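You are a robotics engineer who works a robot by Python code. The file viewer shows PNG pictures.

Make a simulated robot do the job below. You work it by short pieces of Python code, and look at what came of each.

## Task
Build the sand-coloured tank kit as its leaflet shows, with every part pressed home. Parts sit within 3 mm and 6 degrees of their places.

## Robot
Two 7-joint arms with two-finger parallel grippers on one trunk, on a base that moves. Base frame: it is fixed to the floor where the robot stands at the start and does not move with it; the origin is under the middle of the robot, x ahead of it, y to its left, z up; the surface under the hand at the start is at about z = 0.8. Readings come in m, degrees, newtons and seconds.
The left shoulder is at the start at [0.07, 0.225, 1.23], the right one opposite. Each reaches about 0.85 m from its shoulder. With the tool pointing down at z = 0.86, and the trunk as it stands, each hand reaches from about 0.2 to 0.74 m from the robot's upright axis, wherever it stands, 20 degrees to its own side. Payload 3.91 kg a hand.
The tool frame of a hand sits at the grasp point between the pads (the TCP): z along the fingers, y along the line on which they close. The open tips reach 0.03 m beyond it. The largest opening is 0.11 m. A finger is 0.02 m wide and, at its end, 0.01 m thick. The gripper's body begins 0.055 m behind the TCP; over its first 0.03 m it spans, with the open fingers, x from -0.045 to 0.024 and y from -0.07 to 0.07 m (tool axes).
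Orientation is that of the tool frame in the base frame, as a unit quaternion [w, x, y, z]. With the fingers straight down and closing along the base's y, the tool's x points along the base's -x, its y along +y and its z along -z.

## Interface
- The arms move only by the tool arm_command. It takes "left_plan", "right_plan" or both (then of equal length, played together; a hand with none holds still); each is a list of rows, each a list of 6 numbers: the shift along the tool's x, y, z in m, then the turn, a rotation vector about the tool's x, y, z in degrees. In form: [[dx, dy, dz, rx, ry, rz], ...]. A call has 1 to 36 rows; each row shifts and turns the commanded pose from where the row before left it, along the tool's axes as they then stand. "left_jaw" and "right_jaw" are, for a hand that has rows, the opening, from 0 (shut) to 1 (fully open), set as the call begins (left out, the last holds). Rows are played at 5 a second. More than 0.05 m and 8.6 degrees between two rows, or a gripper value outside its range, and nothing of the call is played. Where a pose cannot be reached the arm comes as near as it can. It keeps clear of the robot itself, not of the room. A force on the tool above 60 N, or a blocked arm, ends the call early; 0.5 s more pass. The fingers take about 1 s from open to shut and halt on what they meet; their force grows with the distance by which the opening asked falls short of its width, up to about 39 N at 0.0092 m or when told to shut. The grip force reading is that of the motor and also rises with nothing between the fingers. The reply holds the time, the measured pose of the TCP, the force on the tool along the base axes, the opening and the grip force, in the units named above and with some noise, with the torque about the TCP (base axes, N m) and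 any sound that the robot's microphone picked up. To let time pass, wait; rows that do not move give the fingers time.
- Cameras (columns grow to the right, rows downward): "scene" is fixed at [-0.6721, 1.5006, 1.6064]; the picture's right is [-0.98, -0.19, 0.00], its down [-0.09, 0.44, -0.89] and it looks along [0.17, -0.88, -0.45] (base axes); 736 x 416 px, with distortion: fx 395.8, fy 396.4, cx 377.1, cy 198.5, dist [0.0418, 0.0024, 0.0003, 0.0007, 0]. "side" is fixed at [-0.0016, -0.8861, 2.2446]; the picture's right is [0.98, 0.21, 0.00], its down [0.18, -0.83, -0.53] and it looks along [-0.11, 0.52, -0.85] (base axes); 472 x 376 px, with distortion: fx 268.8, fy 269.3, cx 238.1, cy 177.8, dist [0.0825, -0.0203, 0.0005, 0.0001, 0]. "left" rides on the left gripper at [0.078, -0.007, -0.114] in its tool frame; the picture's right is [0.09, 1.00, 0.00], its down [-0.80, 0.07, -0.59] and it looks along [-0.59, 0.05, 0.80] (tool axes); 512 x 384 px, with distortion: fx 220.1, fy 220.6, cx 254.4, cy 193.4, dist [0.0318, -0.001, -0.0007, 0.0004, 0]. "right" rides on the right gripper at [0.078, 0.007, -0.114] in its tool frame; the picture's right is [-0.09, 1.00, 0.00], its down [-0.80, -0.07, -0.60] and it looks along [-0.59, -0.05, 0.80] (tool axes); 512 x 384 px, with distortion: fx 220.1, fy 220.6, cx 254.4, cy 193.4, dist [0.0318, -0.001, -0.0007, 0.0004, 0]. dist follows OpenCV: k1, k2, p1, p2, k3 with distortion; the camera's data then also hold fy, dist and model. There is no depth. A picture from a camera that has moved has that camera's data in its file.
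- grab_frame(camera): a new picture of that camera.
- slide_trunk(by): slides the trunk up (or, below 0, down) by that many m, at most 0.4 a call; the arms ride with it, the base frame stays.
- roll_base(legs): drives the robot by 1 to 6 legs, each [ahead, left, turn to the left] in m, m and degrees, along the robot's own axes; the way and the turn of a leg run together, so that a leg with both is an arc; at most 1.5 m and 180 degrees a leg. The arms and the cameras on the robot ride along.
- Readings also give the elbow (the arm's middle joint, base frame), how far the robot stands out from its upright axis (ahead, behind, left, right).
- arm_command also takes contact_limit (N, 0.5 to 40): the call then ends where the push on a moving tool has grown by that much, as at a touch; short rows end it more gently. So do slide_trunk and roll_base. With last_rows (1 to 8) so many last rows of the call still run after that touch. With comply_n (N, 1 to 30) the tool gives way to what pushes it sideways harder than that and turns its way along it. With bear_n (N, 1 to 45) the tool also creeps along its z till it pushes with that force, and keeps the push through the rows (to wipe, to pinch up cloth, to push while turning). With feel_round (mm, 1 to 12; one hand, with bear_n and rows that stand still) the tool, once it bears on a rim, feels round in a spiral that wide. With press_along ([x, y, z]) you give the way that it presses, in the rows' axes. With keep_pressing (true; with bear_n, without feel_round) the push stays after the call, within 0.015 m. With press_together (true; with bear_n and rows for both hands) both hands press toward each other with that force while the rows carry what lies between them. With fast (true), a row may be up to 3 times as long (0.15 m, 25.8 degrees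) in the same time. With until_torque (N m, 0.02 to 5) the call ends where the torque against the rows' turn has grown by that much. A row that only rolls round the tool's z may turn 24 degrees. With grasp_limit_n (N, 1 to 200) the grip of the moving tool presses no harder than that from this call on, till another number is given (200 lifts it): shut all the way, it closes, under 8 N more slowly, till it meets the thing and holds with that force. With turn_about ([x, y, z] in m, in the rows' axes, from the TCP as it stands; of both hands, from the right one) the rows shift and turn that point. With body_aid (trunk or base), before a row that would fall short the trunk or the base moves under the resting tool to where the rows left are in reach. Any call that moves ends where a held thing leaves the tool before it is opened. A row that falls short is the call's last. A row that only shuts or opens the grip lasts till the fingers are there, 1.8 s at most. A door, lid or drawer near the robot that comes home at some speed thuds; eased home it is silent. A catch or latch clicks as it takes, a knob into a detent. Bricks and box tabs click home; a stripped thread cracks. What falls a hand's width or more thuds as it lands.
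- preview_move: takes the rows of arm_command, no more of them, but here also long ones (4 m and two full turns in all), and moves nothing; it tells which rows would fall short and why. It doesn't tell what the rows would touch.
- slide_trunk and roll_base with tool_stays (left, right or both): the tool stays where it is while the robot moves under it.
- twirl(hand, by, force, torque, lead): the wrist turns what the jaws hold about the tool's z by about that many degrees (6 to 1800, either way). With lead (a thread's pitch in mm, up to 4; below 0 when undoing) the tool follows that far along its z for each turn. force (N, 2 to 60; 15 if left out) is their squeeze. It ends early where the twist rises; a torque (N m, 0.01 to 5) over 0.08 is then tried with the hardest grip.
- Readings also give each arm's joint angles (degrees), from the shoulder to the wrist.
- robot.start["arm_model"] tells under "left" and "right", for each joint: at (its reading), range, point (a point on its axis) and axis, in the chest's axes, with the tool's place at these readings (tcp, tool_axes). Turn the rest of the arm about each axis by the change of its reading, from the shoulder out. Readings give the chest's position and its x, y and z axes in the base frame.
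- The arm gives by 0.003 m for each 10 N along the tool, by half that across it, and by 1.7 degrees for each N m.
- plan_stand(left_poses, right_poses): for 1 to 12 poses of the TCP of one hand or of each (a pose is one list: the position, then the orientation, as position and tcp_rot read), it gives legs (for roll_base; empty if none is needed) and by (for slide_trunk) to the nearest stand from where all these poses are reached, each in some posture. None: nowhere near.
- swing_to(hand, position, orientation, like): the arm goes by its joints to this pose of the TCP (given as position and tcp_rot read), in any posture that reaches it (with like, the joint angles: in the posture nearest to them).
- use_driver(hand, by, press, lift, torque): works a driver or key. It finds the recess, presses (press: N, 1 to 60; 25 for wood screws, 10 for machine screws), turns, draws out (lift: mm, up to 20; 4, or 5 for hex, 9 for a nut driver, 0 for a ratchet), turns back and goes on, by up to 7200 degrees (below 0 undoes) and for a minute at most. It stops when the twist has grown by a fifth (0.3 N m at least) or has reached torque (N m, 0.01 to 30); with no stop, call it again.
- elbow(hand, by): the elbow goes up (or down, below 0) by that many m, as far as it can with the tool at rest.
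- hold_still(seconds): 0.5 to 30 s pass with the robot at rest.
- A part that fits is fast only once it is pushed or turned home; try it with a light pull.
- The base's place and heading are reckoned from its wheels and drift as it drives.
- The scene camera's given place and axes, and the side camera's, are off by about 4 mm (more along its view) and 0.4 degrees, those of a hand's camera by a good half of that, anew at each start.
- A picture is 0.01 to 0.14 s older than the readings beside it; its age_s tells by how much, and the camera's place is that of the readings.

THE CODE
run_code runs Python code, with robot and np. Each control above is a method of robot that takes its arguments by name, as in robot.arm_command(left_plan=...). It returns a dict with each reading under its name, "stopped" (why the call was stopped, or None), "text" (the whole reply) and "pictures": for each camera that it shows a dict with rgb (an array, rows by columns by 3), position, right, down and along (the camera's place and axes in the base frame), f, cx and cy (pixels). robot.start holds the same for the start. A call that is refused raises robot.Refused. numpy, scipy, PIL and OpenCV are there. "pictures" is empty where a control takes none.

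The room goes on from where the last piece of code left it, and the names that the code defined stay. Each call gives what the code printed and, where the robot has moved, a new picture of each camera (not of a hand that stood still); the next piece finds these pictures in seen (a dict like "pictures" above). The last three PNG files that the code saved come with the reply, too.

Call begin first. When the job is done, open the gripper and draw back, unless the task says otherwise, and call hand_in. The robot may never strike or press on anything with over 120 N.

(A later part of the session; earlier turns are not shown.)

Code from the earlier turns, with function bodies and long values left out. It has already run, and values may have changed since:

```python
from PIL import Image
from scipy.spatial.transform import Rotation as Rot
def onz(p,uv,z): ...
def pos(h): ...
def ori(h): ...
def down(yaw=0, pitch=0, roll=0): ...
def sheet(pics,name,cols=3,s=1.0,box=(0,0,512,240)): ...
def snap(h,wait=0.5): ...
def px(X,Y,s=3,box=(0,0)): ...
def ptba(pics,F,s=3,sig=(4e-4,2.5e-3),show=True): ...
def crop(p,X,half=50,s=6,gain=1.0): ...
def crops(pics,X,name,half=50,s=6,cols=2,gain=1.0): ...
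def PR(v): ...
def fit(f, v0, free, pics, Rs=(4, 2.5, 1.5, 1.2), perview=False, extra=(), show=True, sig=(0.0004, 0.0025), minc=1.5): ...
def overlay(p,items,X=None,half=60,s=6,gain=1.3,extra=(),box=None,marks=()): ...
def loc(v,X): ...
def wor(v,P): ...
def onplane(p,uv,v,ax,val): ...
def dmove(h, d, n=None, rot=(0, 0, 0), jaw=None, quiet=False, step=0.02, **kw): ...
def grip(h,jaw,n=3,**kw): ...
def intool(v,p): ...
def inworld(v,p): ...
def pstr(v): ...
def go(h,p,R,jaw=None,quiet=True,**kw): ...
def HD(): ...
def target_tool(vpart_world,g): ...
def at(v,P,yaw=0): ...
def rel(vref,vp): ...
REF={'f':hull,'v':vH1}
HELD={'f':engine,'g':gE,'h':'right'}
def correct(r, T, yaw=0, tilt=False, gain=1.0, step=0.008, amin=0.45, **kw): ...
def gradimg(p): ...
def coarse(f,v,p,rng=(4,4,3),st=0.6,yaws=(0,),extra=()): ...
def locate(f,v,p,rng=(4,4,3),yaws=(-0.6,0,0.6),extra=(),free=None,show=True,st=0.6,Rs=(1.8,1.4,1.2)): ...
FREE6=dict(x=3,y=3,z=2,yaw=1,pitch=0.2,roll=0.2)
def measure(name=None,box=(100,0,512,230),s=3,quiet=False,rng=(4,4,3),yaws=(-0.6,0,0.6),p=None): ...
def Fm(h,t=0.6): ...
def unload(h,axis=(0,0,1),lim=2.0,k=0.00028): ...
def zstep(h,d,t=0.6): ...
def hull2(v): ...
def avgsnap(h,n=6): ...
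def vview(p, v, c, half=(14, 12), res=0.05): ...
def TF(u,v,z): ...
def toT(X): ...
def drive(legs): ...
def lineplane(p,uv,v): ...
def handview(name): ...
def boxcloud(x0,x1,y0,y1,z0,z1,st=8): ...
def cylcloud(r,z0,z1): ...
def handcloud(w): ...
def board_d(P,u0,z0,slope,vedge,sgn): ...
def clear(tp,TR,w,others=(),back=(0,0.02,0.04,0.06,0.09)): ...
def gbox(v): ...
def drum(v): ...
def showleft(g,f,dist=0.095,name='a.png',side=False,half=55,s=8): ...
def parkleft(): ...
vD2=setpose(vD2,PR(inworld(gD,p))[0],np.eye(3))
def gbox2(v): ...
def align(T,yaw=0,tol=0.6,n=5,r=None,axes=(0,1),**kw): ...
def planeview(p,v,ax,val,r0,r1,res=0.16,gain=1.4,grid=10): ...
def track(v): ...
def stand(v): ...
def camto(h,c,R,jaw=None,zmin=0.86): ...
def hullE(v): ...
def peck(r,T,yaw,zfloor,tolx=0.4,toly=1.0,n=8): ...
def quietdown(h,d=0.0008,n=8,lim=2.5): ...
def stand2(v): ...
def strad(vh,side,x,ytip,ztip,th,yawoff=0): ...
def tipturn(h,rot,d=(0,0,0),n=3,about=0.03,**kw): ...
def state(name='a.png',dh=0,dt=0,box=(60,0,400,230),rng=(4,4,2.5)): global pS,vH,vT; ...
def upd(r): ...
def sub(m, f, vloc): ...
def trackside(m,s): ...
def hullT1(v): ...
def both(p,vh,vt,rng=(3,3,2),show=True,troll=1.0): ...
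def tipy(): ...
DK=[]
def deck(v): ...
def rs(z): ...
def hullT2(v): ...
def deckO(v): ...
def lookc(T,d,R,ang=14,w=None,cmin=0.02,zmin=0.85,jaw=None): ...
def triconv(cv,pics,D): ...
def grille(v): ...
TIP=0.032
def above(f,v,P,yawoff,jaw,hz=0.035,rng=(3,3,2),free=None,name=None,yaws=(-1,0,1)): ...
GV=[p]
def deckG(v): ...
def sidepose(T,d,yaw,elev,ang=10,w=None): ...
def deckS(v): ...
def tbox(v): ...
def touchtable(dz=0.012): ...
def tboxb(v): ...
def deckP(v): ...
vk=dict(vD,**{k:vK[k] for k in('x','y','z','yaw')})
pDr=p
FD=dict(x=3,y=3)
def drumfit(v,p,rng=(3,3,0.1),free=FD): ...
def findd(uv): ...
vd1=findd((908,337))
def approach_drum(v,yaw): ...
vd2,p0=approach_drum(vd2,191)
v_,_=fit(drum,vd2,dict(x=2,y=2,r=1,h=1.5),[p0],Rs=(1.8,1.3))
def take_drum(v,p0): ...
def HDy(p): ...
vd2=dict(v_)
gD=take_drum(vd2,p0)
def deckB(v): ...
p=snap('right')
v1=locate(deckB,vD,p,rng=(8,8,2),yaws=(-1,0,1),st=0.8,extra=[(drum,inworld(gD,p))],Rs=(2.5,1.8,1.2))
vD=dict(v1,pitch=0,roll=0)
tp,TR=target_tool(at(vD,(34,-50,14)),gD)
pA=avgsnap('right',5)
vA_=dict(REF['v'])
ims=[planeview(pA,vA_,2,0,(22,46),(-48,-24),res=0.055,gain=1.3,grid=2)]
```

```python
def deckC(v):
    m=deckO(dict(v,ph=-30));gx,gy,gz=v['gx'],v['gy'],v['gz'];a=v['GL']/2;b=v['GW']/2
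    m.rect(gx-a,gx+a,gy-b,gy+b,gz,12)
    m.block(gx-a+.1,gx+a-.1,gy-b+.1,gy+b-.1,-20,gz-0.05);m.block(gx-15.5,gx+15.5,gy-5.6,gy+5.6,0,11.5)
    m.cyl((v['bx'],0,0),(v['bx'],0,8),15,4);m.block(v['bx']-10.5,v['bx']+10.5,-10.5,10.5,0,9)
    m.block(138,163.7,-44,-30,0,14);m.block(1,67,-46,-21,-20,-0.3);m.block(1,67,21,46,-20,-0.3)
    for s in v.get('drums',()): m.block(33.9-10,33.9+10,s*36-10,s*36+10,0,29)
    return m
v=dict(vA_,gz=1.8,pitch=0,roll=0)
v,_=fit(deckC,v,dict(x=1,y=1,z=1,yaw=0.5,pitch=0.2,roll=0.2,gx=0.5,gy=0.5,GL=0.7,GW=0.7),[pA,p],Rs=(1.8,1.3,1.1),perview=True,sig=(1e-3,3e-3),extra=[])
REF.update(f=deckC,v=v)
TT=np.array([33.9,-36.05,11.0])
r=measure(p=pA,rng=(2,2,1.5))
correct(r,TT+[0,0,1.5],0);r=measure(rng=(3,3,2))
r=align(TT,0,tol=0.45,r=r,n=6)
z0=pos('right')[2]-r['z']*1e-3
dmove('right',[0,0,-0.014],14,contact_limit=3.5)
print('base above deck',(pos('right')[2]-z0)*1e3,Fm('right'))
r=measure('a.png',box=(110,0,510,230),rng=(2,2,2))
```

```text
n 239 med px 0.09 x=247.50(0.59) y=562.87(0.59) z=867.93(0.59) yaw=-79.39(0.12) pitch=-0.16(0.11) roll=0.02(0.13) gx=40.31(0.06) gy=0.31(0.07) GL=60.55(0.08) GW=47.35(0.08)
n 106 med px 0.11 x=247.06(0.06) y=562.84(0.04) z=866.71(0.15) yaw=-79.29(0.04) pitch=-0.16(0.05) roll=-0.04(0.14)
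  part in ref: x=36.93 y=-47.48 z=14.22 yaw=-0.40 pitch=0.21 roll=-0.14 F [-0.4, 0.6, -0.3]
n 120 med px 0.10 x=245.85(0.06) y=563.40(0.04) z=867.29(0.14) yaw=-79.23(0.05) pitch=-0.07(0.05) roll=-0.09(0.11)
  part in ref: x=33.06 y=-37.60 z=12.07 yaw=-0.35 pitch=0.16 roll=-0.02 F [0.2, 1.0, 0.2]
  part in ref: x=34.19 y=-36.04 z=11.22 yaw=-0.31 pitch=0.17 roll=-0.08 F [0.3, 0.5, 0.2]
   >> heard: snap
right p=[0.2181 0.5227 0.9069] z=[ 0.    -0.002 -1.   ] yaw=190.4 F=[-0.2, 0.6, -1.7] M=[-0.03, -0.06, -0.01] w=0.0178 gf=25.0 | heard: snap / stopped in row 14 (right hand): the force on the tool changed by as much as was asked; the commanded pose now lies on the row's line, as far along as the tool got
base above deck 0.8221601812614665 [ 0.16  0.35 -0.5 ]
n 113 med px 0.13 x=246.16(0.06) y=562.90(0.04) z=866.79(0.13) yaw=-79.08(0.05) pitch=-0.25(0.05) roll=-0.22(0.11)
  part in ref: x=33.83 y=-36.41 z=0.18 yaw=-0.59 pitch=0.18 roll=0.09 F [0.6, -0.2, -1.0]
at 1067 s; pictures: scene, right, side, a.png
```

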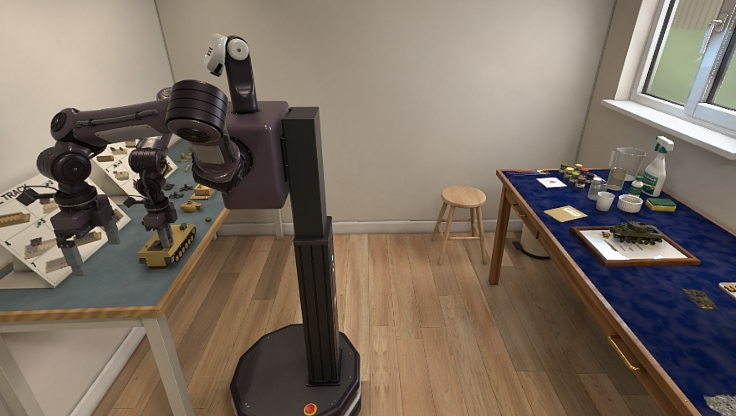

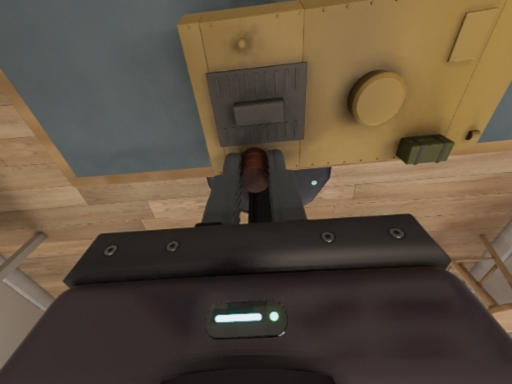

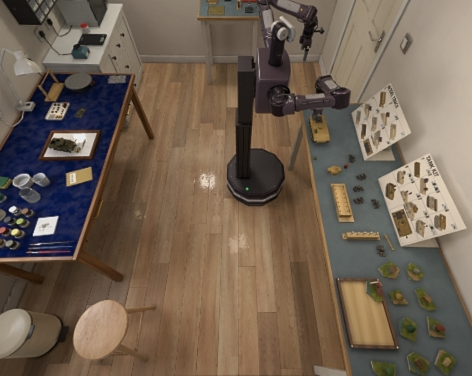

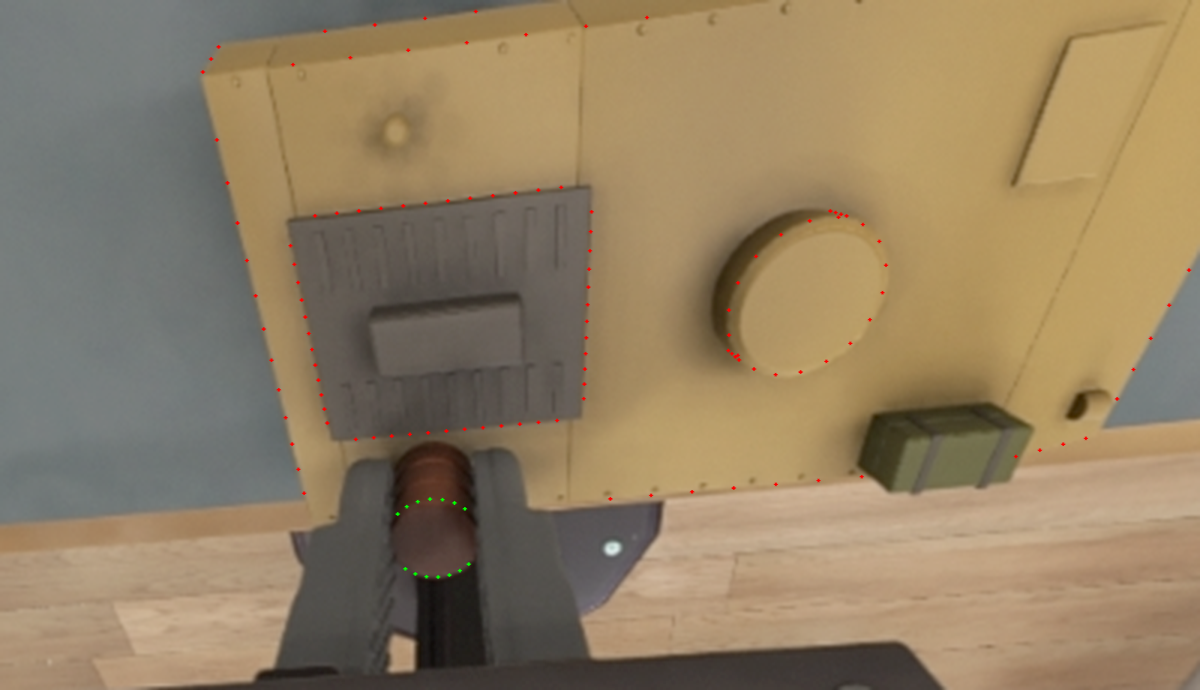

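```python
for i in range(4):
    f=zstep('right',0.0012)
    if f[2]>7: break
unload('right',lim=1.2)
grip('right',0.27,3)
dmove('right',[0,0,0.06],6,quiet=True)
REF['v']['drums']=(-1,)
p=snap('right');vD=locate(deckC,dict(REF['v'],pitch=0,roll=0),p,rng=(2,2,1.5));print(pstr(vD));vD.update(pitch=0,roll=0)
go('right',wor(vD,(140,0,130)),down(191))
T=wor(vD,(151,-37,0.5))
tp,R,ot,ok=sidepose(T,0.135,135,0.5,ang=10)
```

```text
[0.218  0.5227 0.9067] [-0.5  -0.4   3.69] [-0.03, -0.08, -0.02] []
[0.218  0.5228 0.9067] [-1.11 -0.94  6.47] [-0.06, -0.08, -0.02] []
[0.2179 0.5229 0.9065] [-1.26 -1.39 12.09] [-0.07, -0.08, -0.01] []
unloaded [ 0.01  0.45 -0.37] [0.218  0.5229 0.907 ]
right p=[0.218  0.5229 0.9069] z=[-0.002 -0.004 -1.   ] yaw=190.6 F=[-0.2, 1.1, 0.2] M=[-0.01, -0.01, 0.0] w=0.0300 gf=0.0
n 132 med px 0.11 x=245.89(0.07) y=562.77(0.04) z=865.81(0.20) yaw=-79.05(0.05) pitch=-0.28(0.06) roll=-0.02(0.11)
x=245.89 y=562.77 z=865.81 yaw=-79.05 pitch=-0.28 roll=-0.02
[0.2493 0.4063 0.9234] min z 0.836 over tank -29 clear 0.016 every row is in reach
at 1079 s; pictures: scene, right, side
```

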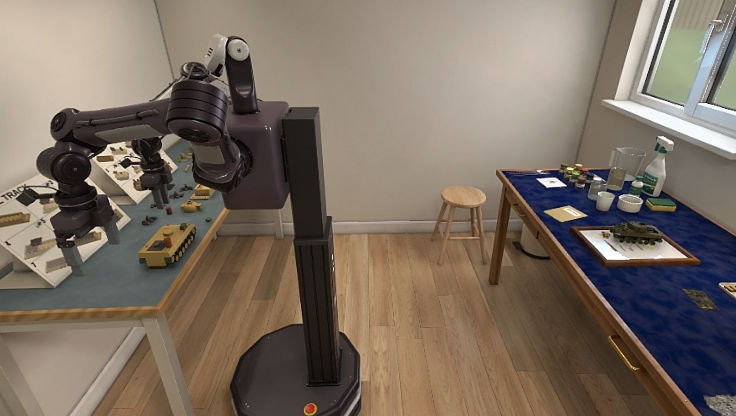

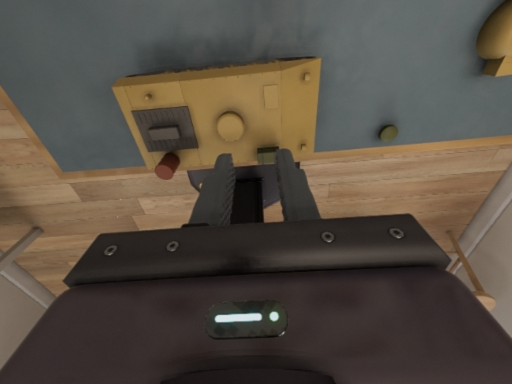

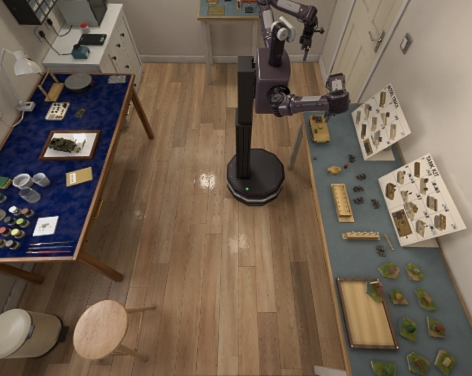

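```python
def handdist(tp,R,w):
    Fi,B=handcloud(w);P=np.vstack([Fi,B])@R.T+tp;t,Rd=PR(vD);Pl=(P-t)@Rd*1e3
    def boxd(lo,hi): return np.linalg.norm(np.maximum(np.maximum(np.array(lo)-Pl,Pl-np.array(hi)),0),axis=1).min()
    out=dict(tank=boxd((0,-52,-70),(213,52,14)),drums=boxd((23,-47,0),(45,47,30)))
    for n,c,r,zt in OBST:
        out[n]=1e3*np.hypot(np.maximum(np.hypot(P[:,0]-c[0],P[:,1]-c[1])-r,0),np.maximum(P[:,2]-zt,0)).min()
    return {k:round(float(x)) for k,x in out.items()}
tur=onz(pDr,px(947,495,2.6),0.82);print(tur)
OBST=[('turret',tur,0.045,0.845),('drum1',(0.449,0.204),0.011,0.83),('hatch',(0.26,0.235),0.015,0.815),('link',(0.48,0.28),0.035,0.83)]
tp,R,ot,ok=sidepose(T,0.15,122,0.6,ang=10);hd=handdist(tp,R,0.03);print(hd)
if ok and min(hd.values())>20:
    go('right',tp+[0,0,0.07],R);go('right',tp,R,contact_limit=4)
    QL=[]
    for dz in(0,0.002,0.002):
        if dz: dmove('right',[0,0,dz],2,quiet=True)
        q=avgsnap('right',6);QL.append(q);print(loc(vD,q['position']))
    sheet([crop(q,T+[0,0,0.004],half=30,s=10,gain=1.5)[0][::-1,::-1] for q in QL],'a.png',cols=2)
```

```text
[0.3837 0.1639 0.82  ]
[0.2567 0.3912 0.9236] min z 0.837 over tank 42 clear 0.017 every row is in reach
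{'tank': 28, 'drums': 92, 'turret': 53, 'drum1': 94, 'hatch': 46, 'link': 96}
[289.0457  16.5524  -0.582 ]
[290.461   16.9716   2.7159]
[288.886   16.2435   4.177 ]
at 1089 s; pictures: scene, right, side, a.png
```

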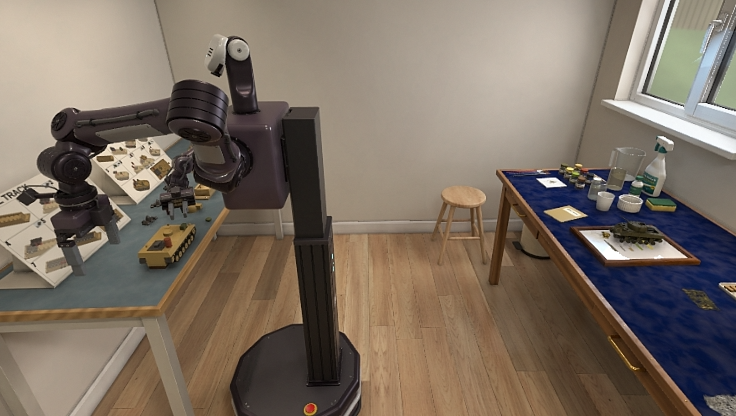

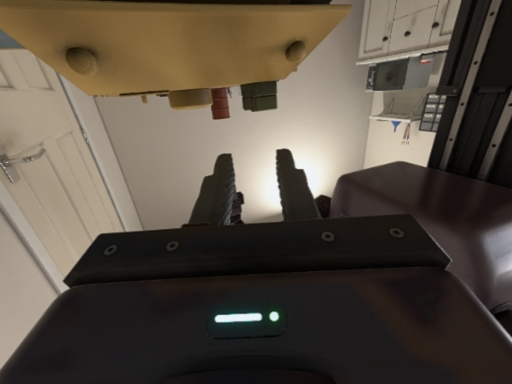

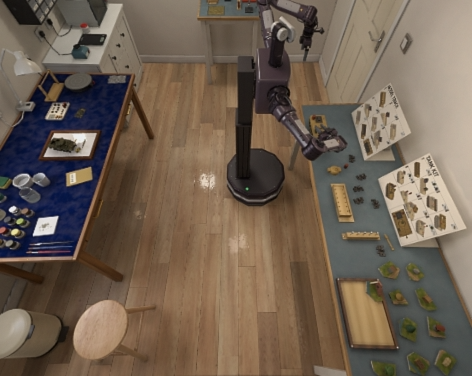

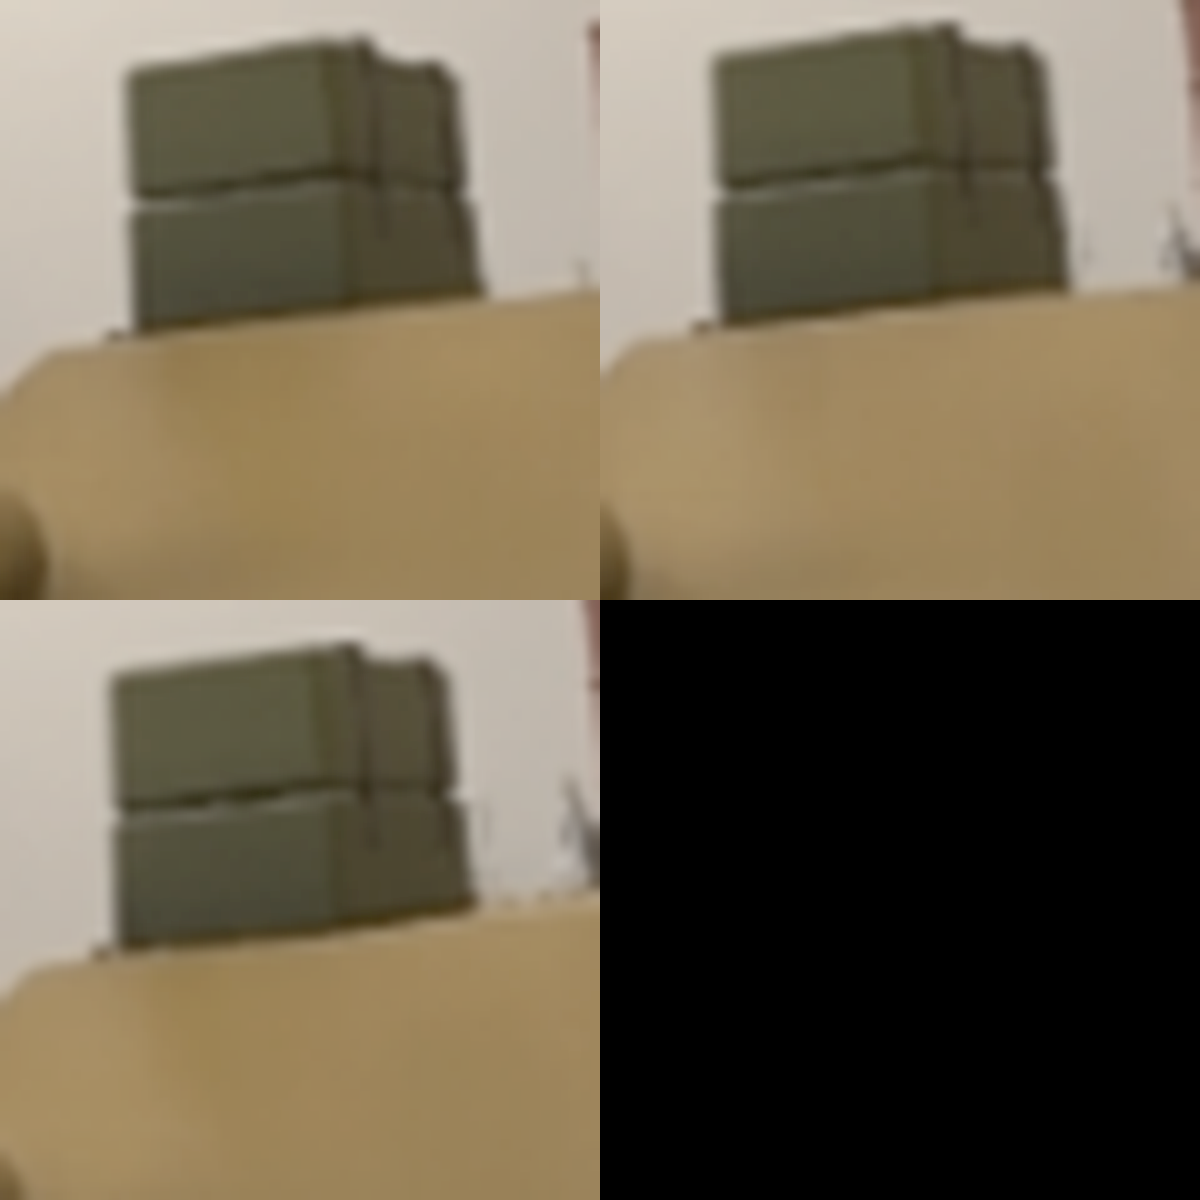

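```python
go('right',pos('right')+[0,0,0.09],ori('right'))
go('right',[0.37,0.30,1.0],down(191))
vd1.update(r=10.16,h=28.74,z=798.5)
vd1,p0=approach_drum(vd1,191)
Image.fromarray(overlay(p0,[(drum,vd1)],X=wor(vd1,(0,0,14)),half=70,s=6,gain=1.5)).save('a.png')
```

```text
clear 0.06550000000000011
n 51 med px 0.11 x=447.00(0.08) y=201.81(0.05)
right p=[0.4479 0.2038 0.8307] z=[-0.002  0.002 -1.   ] yaw=190.8 F=[-0.2, 0.9, -0.7] M=[0.0, -0.02, 0.02] w=0.0361 gf=0.0 | stopped in row 6 (right hand): the force on the tool changed by as much as was asked; the commanded pose now lies on the row's line, as far along as the tool got
touch [0.448  0.2034 0.8306] 1.93
n 49 med px 0.17 x=446.76(0.07) y=202.49(0.05)
tcp in part [ 1.2405  0.9127 32.    ]
at 1103 s; pictures: scene, right, side, a.png
```

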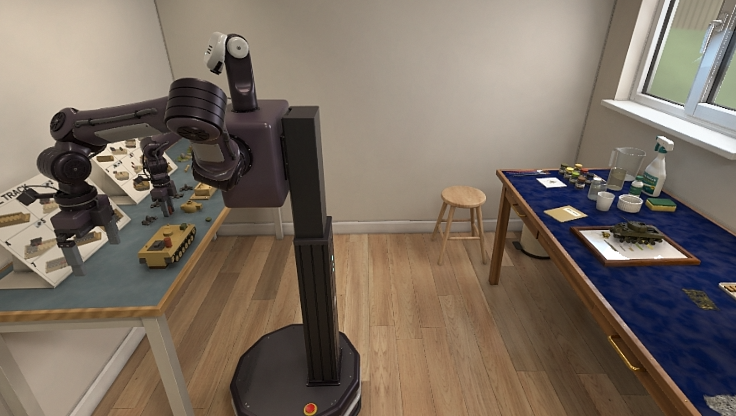

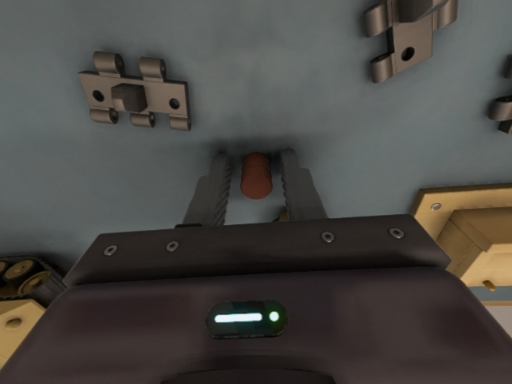

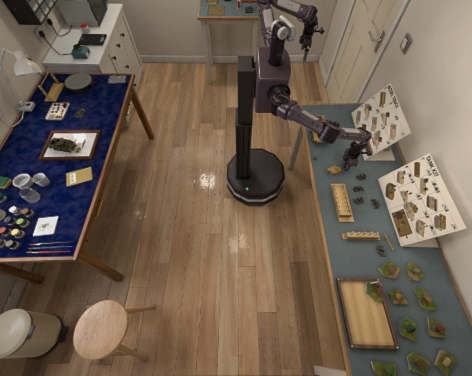

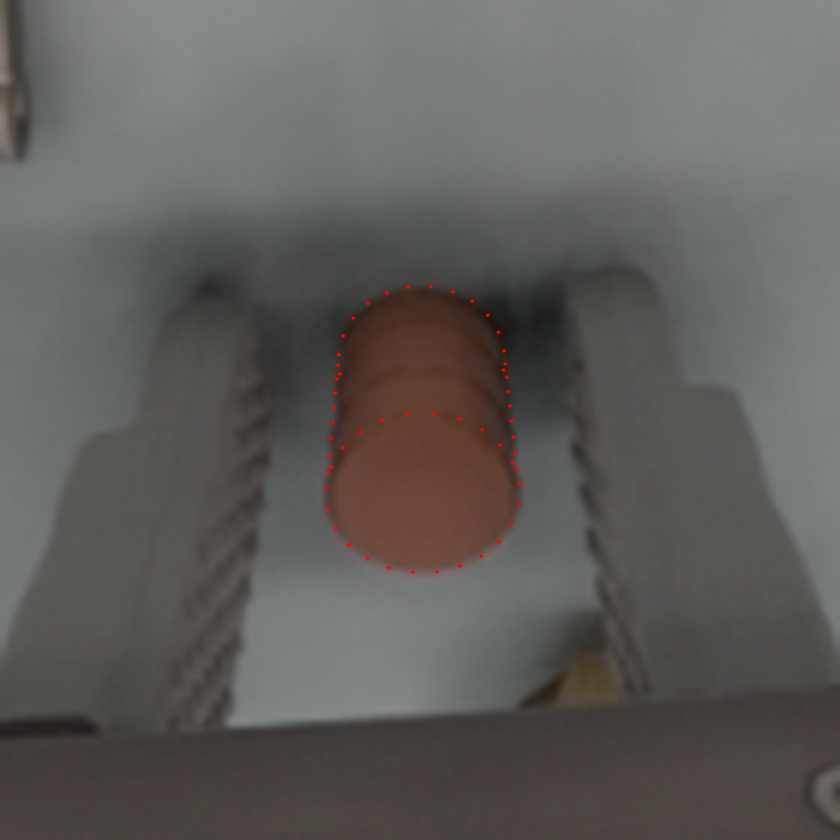

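```python
gD=take_drum(vd1,p0)
go('right',pos('right')+[0,0,0.12],ori('right'))
tp,TR=target_tool(at(vD,(33.9,36,60)),gD)
go('right',tp+[0,0,0.02],TR);
tp,TR=target_tool(at(vD,(33.9,33,22)),gD)
go('right',tp,TR)
HELD.update(f=drum,g=gD,h='right');REF.update(f=deckC,v=vD,z=866.8)
r=measure('a.png',box=(110,0,510,230),rng=(3,3,2))
```

```text
right p=[0.4466 0.2021 0.8376] z=[ 0.006  0.003 -1.   ] yaw=191.0 F=[-0.2, 0.1, -0.1] M=[0.01, -0.02, 0.02] w=0.0179 gf=25.1
n 18 med px 0.07 x=447.20(0.08) y=202.58(0.15)
x=0.68 y=-0.38 z=39.00 yaw=10.96 pitch=-0.15 roll=179.89 [-0.36 -0.07  0.02]
n 15 med px 0.04 x=447.52(0.21) y=203.85(0.13) z=828.63(0.35)
x=0.60 y=-0.32 z=39.18 yaw=90.00 pitch=0.08 roll=179.84
n 93 med px 0.18 x=245.81(0.16) y=563.45(0.10) z=868.70(0.30) yaw=-78.97(0.06) pitch=-0.02(0.08) roll=0.04(0.13)
  part in ref: x=33.47 y=34.45 z=20.09 yaw=-0.09 pitch=-0.30 roll=0.02 F [-0.2, -0.7, 0.0]
at 1115 s; pictures: scene, right, side, b.png, a.png
```

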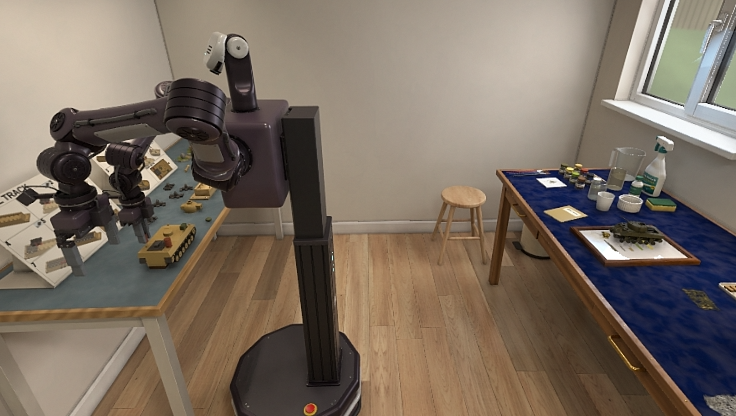

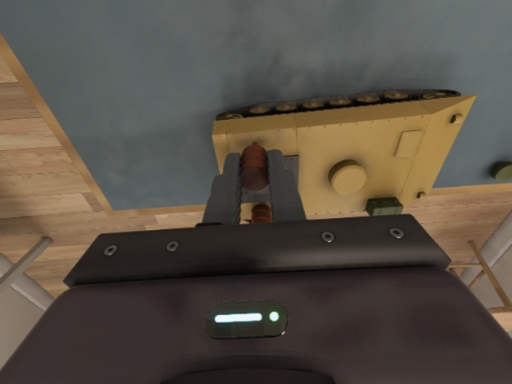

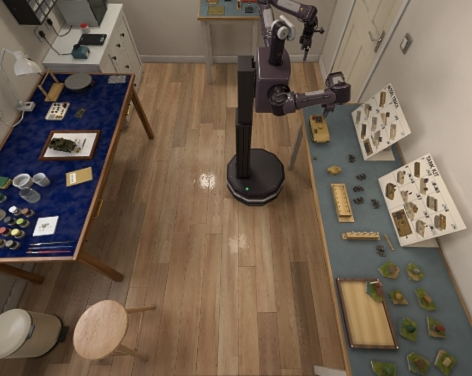

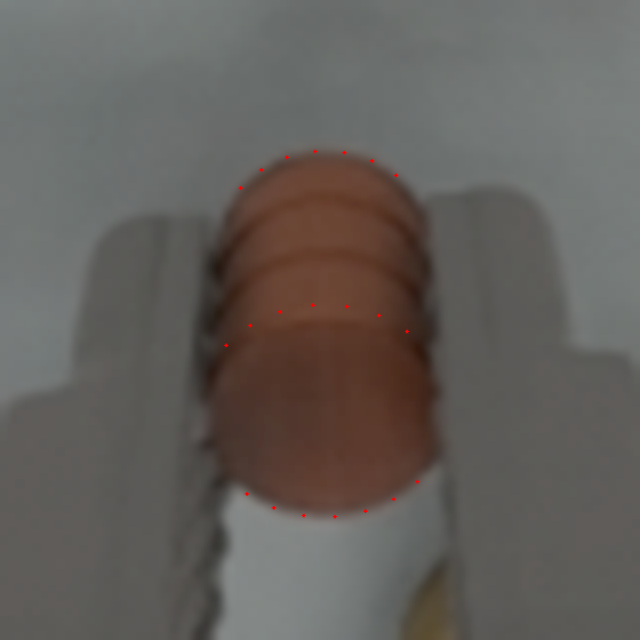

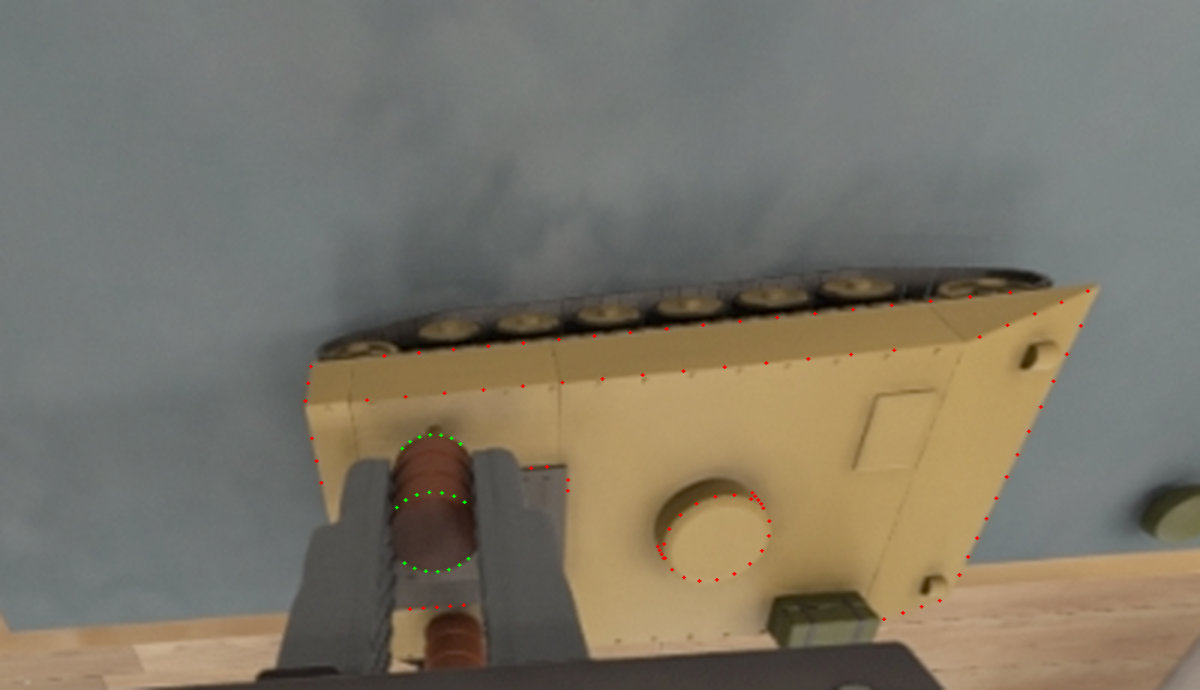

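```python
correct(r,(33.9,25,16),0)
pA=avgsnap('right',5);r=measure(p=pA,rng=(2,2,2));vA_=dict(REF['v'])
Image.fromarray(planeview(pA,vA_,2,0,(12,70),(20,56),res=0.06,gain=1.3,grid=2)).save('a.png')
```

```text
n 109 med px 0.22 x=245.99(0.13) y=561.84(0.08) z=867.09(0.27) yaw=-78.93(0.05) pitch=-0.09(0.08) roll=0.19(0.11)
  part in ref: x=33.31 y=24.08 z=18.11 yaw=-0.09 pitch=-0.25 roll=-0.07 F [-0.2, -0.4, 0.0]
at 1117 s; pictures: scene, right, side, a.png
```

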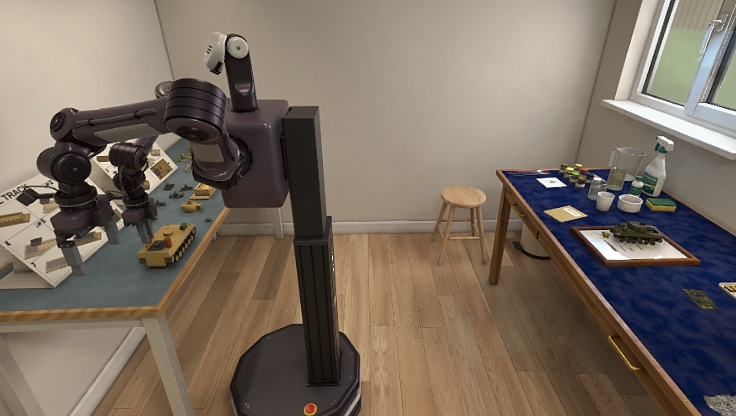

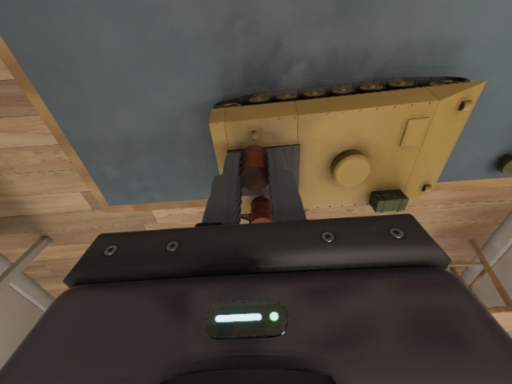

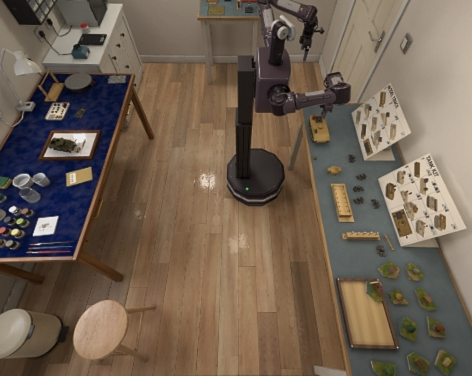

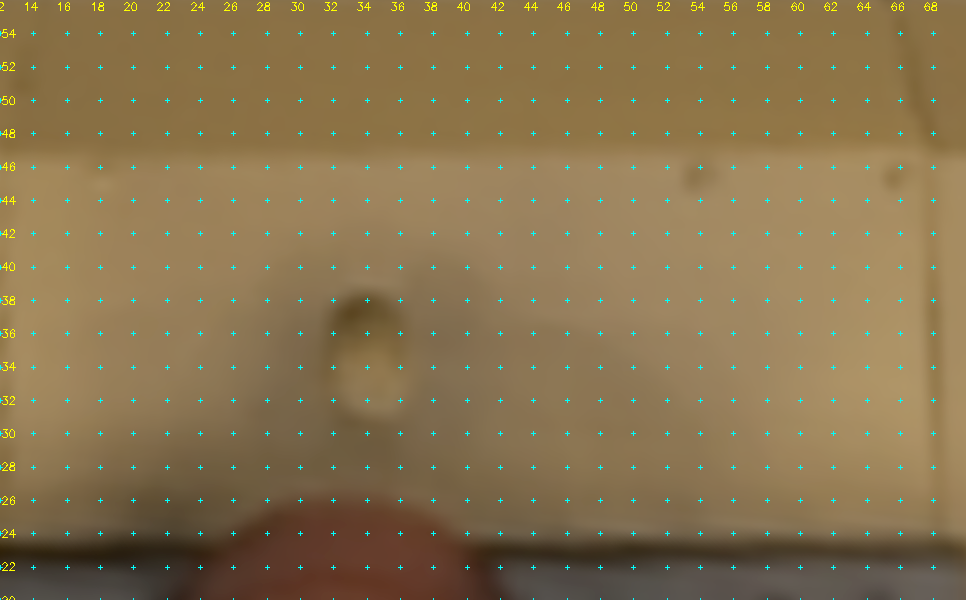

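```python
FREE6.update(z=0.7)
REF['z']=867.0
TT=np.array([34.0,36.1,11.0])
correct(r,TT+[0,0,1.5],0);r=measure(rng=(3,3,0.7))
for i in range(5):
    if np.hypot(r['x']-TT[0],r['y']-TT[1])<0.45 and r['z']<13: break
    correct(r,TT,0,gain=0.85);r=measure(quiet=True,rng=(2,2,0.7))
z0=pos('right')[2]-r['z']*1e-3
dmove('right',[0,0,-0.014],14,contact_limit=3.5)
print('base above deck',(pos('right')[2]-z0)*1e3,Fm('right'))
r=measure('a.png',box=(110,0,510,230),rng=(2,2,0.7))
```

```text
n 86 med px 0.18 x=245.58(0.17) y=561.99(0.11) z=867.75(0.27) yaw=-79.03(0.06) pitch=-0.12(0.07) roll=0.00(0.13)
  part in ref: x=33.73 y=35.97 z=13.11 yaw=-0.07 pitch=-0.29 roll=0.04 F [-0.2, 0.4, 0.3]
  part in ref: x=33.73 y=35.78 z=9.75 yaw=-0.04 pitch=-0.38 roll=0.05 F [-0.7, 0.5, -0.8]
   >> heard: snap
right p=[0.2869 0.5343 0.9067] z=[ 0.002 -0.004 -1.   ] yaw=190.9 F=[0.0, 0.4, -0.9] M=[0.08, 0.02, 0.02] w=0.0179 gf=25.2 | heard: snap / stopped in row 13 (right hand): the force on the tool changed by as much as was asked; the commanded pose now lies on the row's line, as far along as the tool got
base above deck -0.05417625970194351 [ 0.37 -0.01 -0.73]
n 78 med px 0.17 x=246.00(0.16) y=561.22(0.12) z=867.94(0.31) yaw=-79.15(0.06) pitch=-0.03(0.08) roll=0.22(0.13)
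  part in ref: x=33.93 y=35.40 z=-0.26 yaw=0.10 pitch=-0.22 roll=-0.07 F [1.9, -0.1, 0.6]
at 1124 s; pictures: scene, right, side, a.png
```

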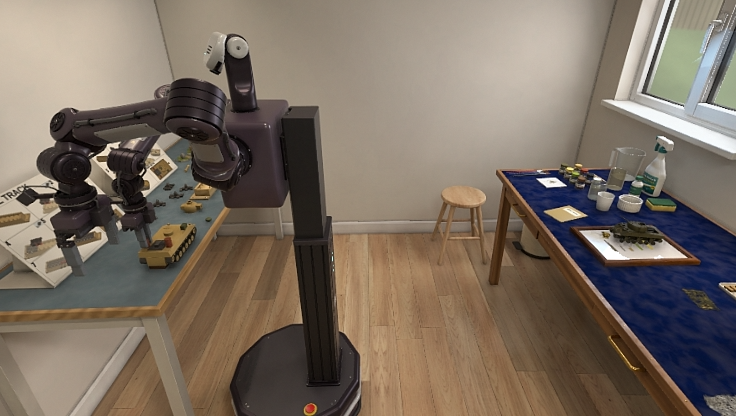

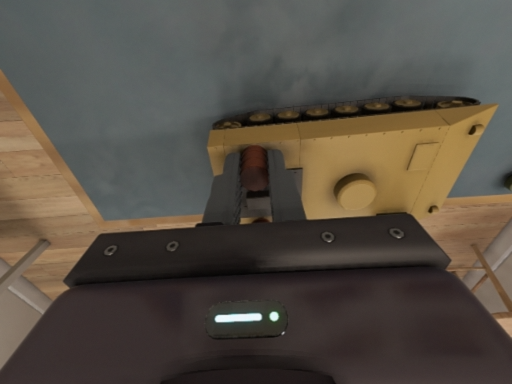

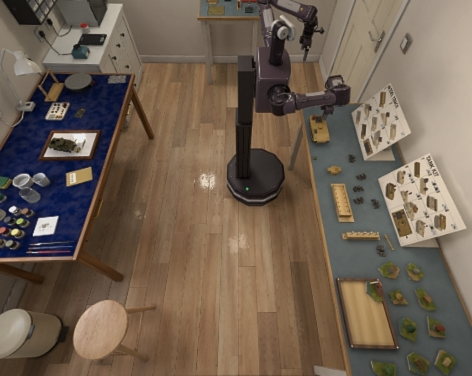

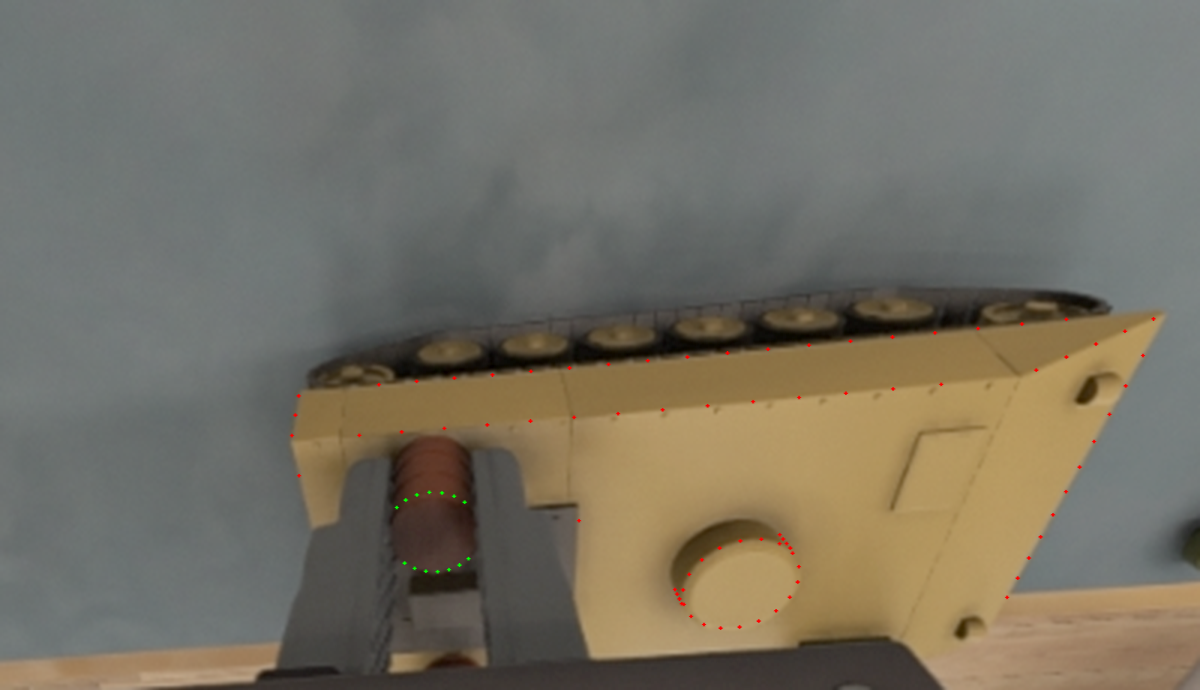

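```python
for i in range(4):
    f=zstep('right',0.0012)
    if f[2]>6: break
unload('right',lim=1.2)
grip('right',0.27,3)
dmove('right',[0,0,0.06],6,quiet=True)
FREE6.update(z=2)
REF['v']['drums']=(-1,1)
p=snap('right');vD=locate(deckC,dict(REF['v'],pitch=0,roll=0),p,rng=(2,2,1.5));print(pstr(vD));vD.update(pitch=0,roll=0)
go('right',pos('right')+[0,0,0.04],ori('right'))
Uc=np.array([0.381,0.162,0.822]);TU=[]
go('right',[0.37,0.2,0.97],down(191),jaw=0.8)
for R,d in [(down(191,-12),0.215),(down(191,20),0.19),(down(270,15),0.195),(down(270,-15),0.215)]:
    q=lookc(Uc,d,R,zmin=0.858)
    if q is not None: TU.append(q)
go('right',pos('right')+[0,0,0.03],down(191))
for R,d in [(down(100,18),0.195),(down(45,18),0.195)]:
    q=lookc(Uc,d,R,zmin=0.858)
    if q is not None: TU.append(q)
print(len(TU))
cv=crops(TU,Uc,'a.png',half=65,s=4,gain=1.2,cols=2)
```

```text
[0.2867 0.5343 0.9067] [1.31 0.01 1.24] [0.05, -0.04, 0.02] []
[0.2866 0.5345 0.9066] [ 3.02 -1.53  4.27] [0.03, 0.0, 0.02] []
[0.2868 0.5347 0.9066] [ 1.58 -2.66  7.5 ] [-0.03, 0.05, 0.01] []
unloaded [1.53 0.88 0.3 ] [0.287  0.5331 0.9069]
right p=[0.2869 0.5331 0.9073] z=[ 0.004 -0.002 -1.   ] yaw=190.8 F=[-0.7, 0.4, 0.5] M=[0.01, 0.0, 0.0] w=0.0300 gf=0.1
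n 111 med px 0.15 x=246.06(0.16) y=561.47(0.09) z=866.94(0.31) yaw=-79.20(0.06) pitch=0.00(0.09) roll=0.08(0.13)
x=246.06 y=561.47 z=866.94 yaw=-79.20 pitch=0.00 roll=0.08
6
at 1158 s; pictures: scene, right, side, a.png
```

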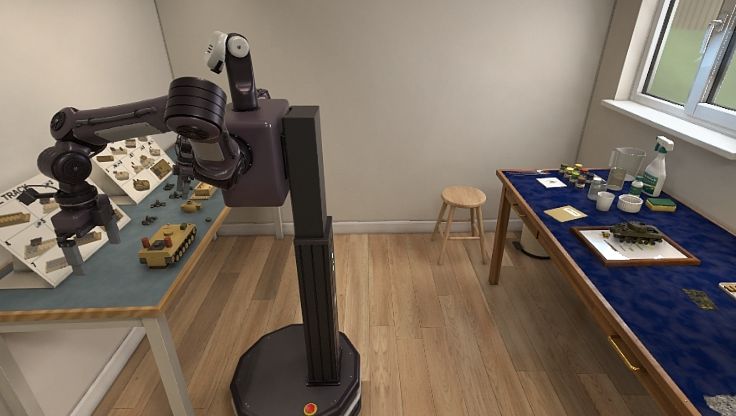

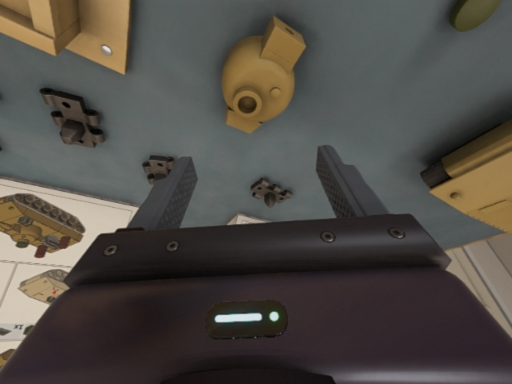

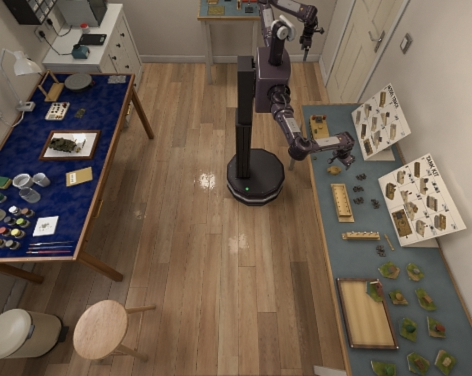

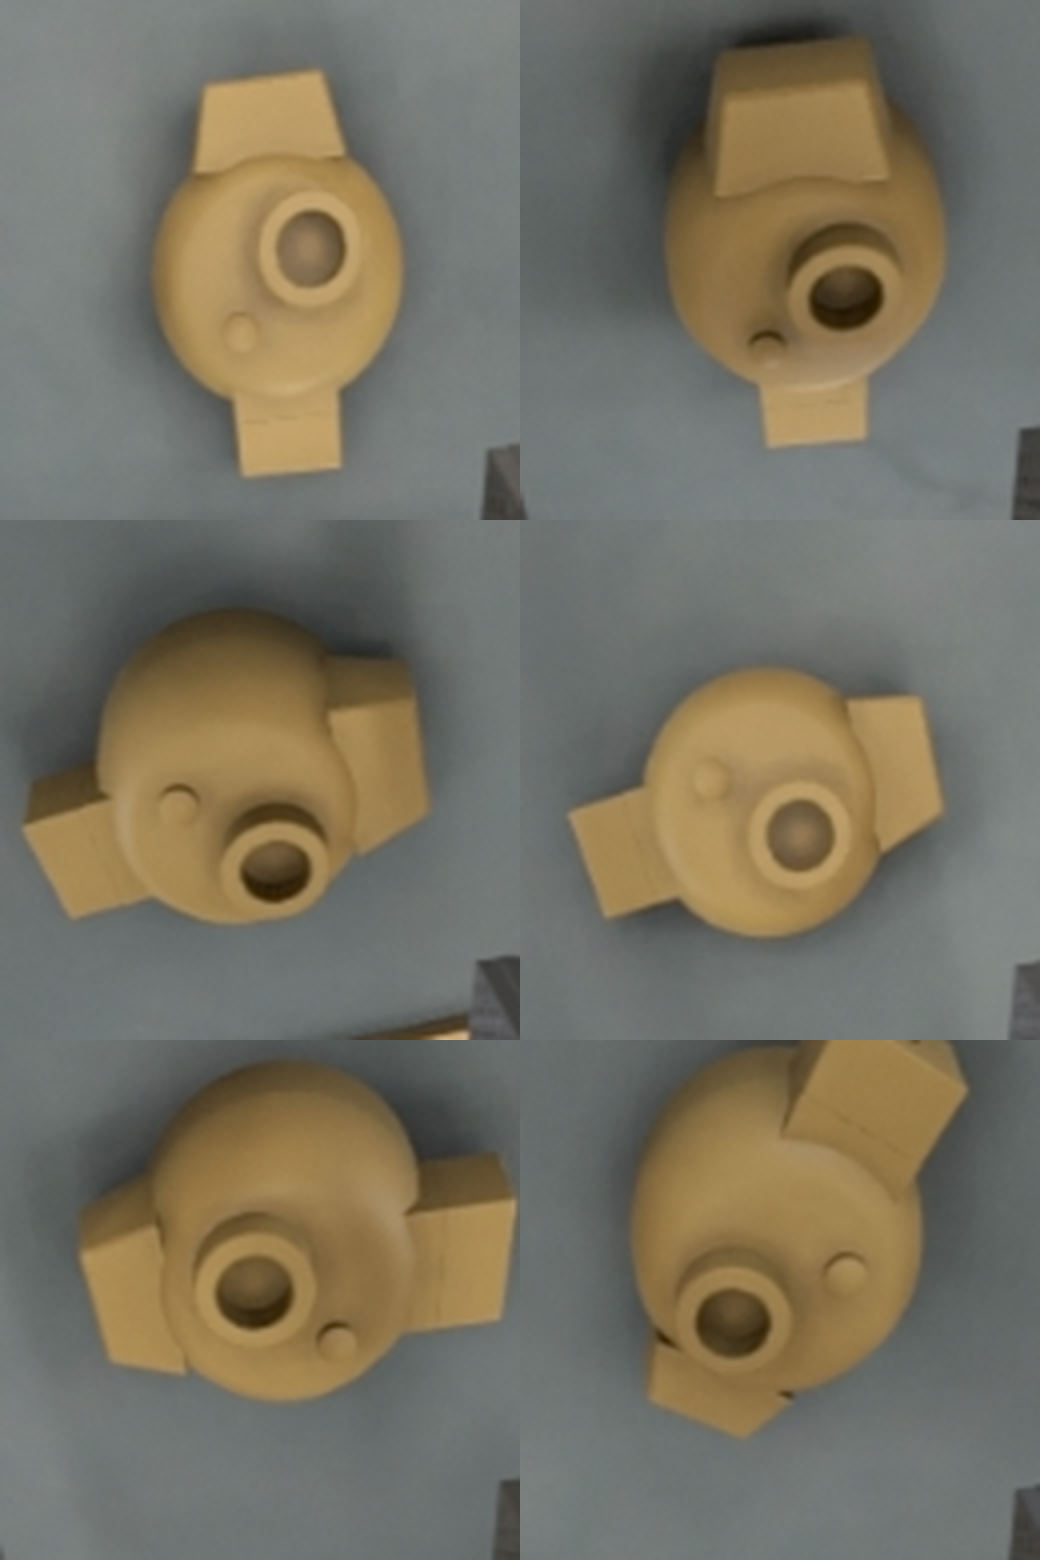

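```python
D={'ML':[(341,467),(866,437),(73,919),(606,918),(515,1199)],'MR':[(243,477),(767,448),(24,828),(569,815),(501,1319),(968,1090)],
'BL':[(321,70),(865,80),(430,811),(943,812),(83,1253),(648,1398)],'BR':[(205,85),(724,97),(415,697),(920,696),(111,1361),(743,1439)],
'bl':[(344,155),(889,179),(362,853),(881,853),(158,1227)],'br':[(195,172),(715,195),(330,711),(848,701),(186,1374)],
'BRb':[(719,53),(408,661)],'ring':[(310,248),(845,296),(275,869),(800,835),(254,1291),(733,1321)],'knob':[(240,332),(765,349),(178,806),(709,779),(336,1343),(845,1274)]}
F={k:{cv(*xy)[0]:(np.array(cv(*xy)[1])+0.5)*1-0.5 for xy in l} for k,l in D.items()}
X,csU=ptba(TU,F,s=1,sig=(8e-4,2.5e-3))
ex=(X['ML']+X['MR']-X['BL']-X['BR'])/2
o=(X['ML']+X['MR']+X['BL']+X['BR'])/4
vU=dict(x=o[0]*1e3,y=o[1]*1e3,z=799.5,yaw=np.degrees(np.arctan2(ex[1],ex[0])),pitch=0,roll=0);print(vU)
for k in X: print(k,np.round(loc(vU,X[k]),1))
for i,uv in ((2,(29,785)),(4,(498,1153))):
    j,q=cv(*uv);print('mantlet bottom',onplane(csU[j],q,vU,0,loc(vU,X['ML'])[0]))
ims=[planeview(csU[i],vU,2,12,(-50,50),(-35,35),res=0.16,gain=1.2,grid=5) for i in(0,3)]
sheet(ims,'a.png',cols=2)
```

```text
ML [0.3385 0.1367 0.8255] maxres 0.3
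MR [0.3335 0.1596 0.826 ] maxres 0.4
BL [0.4158 0.1534 0.824 ] maxres 0.4
BR [0.411  0.1762 0.8241] maxres 0.2
bl [0.4017 0.1463 0.8263] maxres 0.6
br [0.3955 0.1765 0.8263] maxres 0.3
BRb [0.4116 0.177  0.8111] maxres 0.1
ring [0.384  0.1514 0.8356] maxres 0.4
knob [0.366  0.1639 0.8305] maxres 0.6
{'x': np.float64(374.6924246014938), 'y': np.float64(156.474035984332), 'z': 799.5, 'yaw': np.float64(-167.8796177533355), 'pitch': 0, 'roll': 0}
ML [39.5 11.7 26. ]
MR [ 39.6 -11.7  26.5]
BL [-39.5  11.7  24.5]
BR [-39.6 -11.7  24.6]
bl [-24.3  15.6  26.8]
br [-24.5 -15.3  26.8]
BRb [-40.4 -12.3  11.6]
ring [-8.   6.9 36.1]
knob [ 6.9 -9.1 31. ]
mantlet bottom [ 39.5305 -12.5734  11.7466]
mantlet bottom [39.5305 11.634   9.1525]
at 1158 s; pictures: a.png
```

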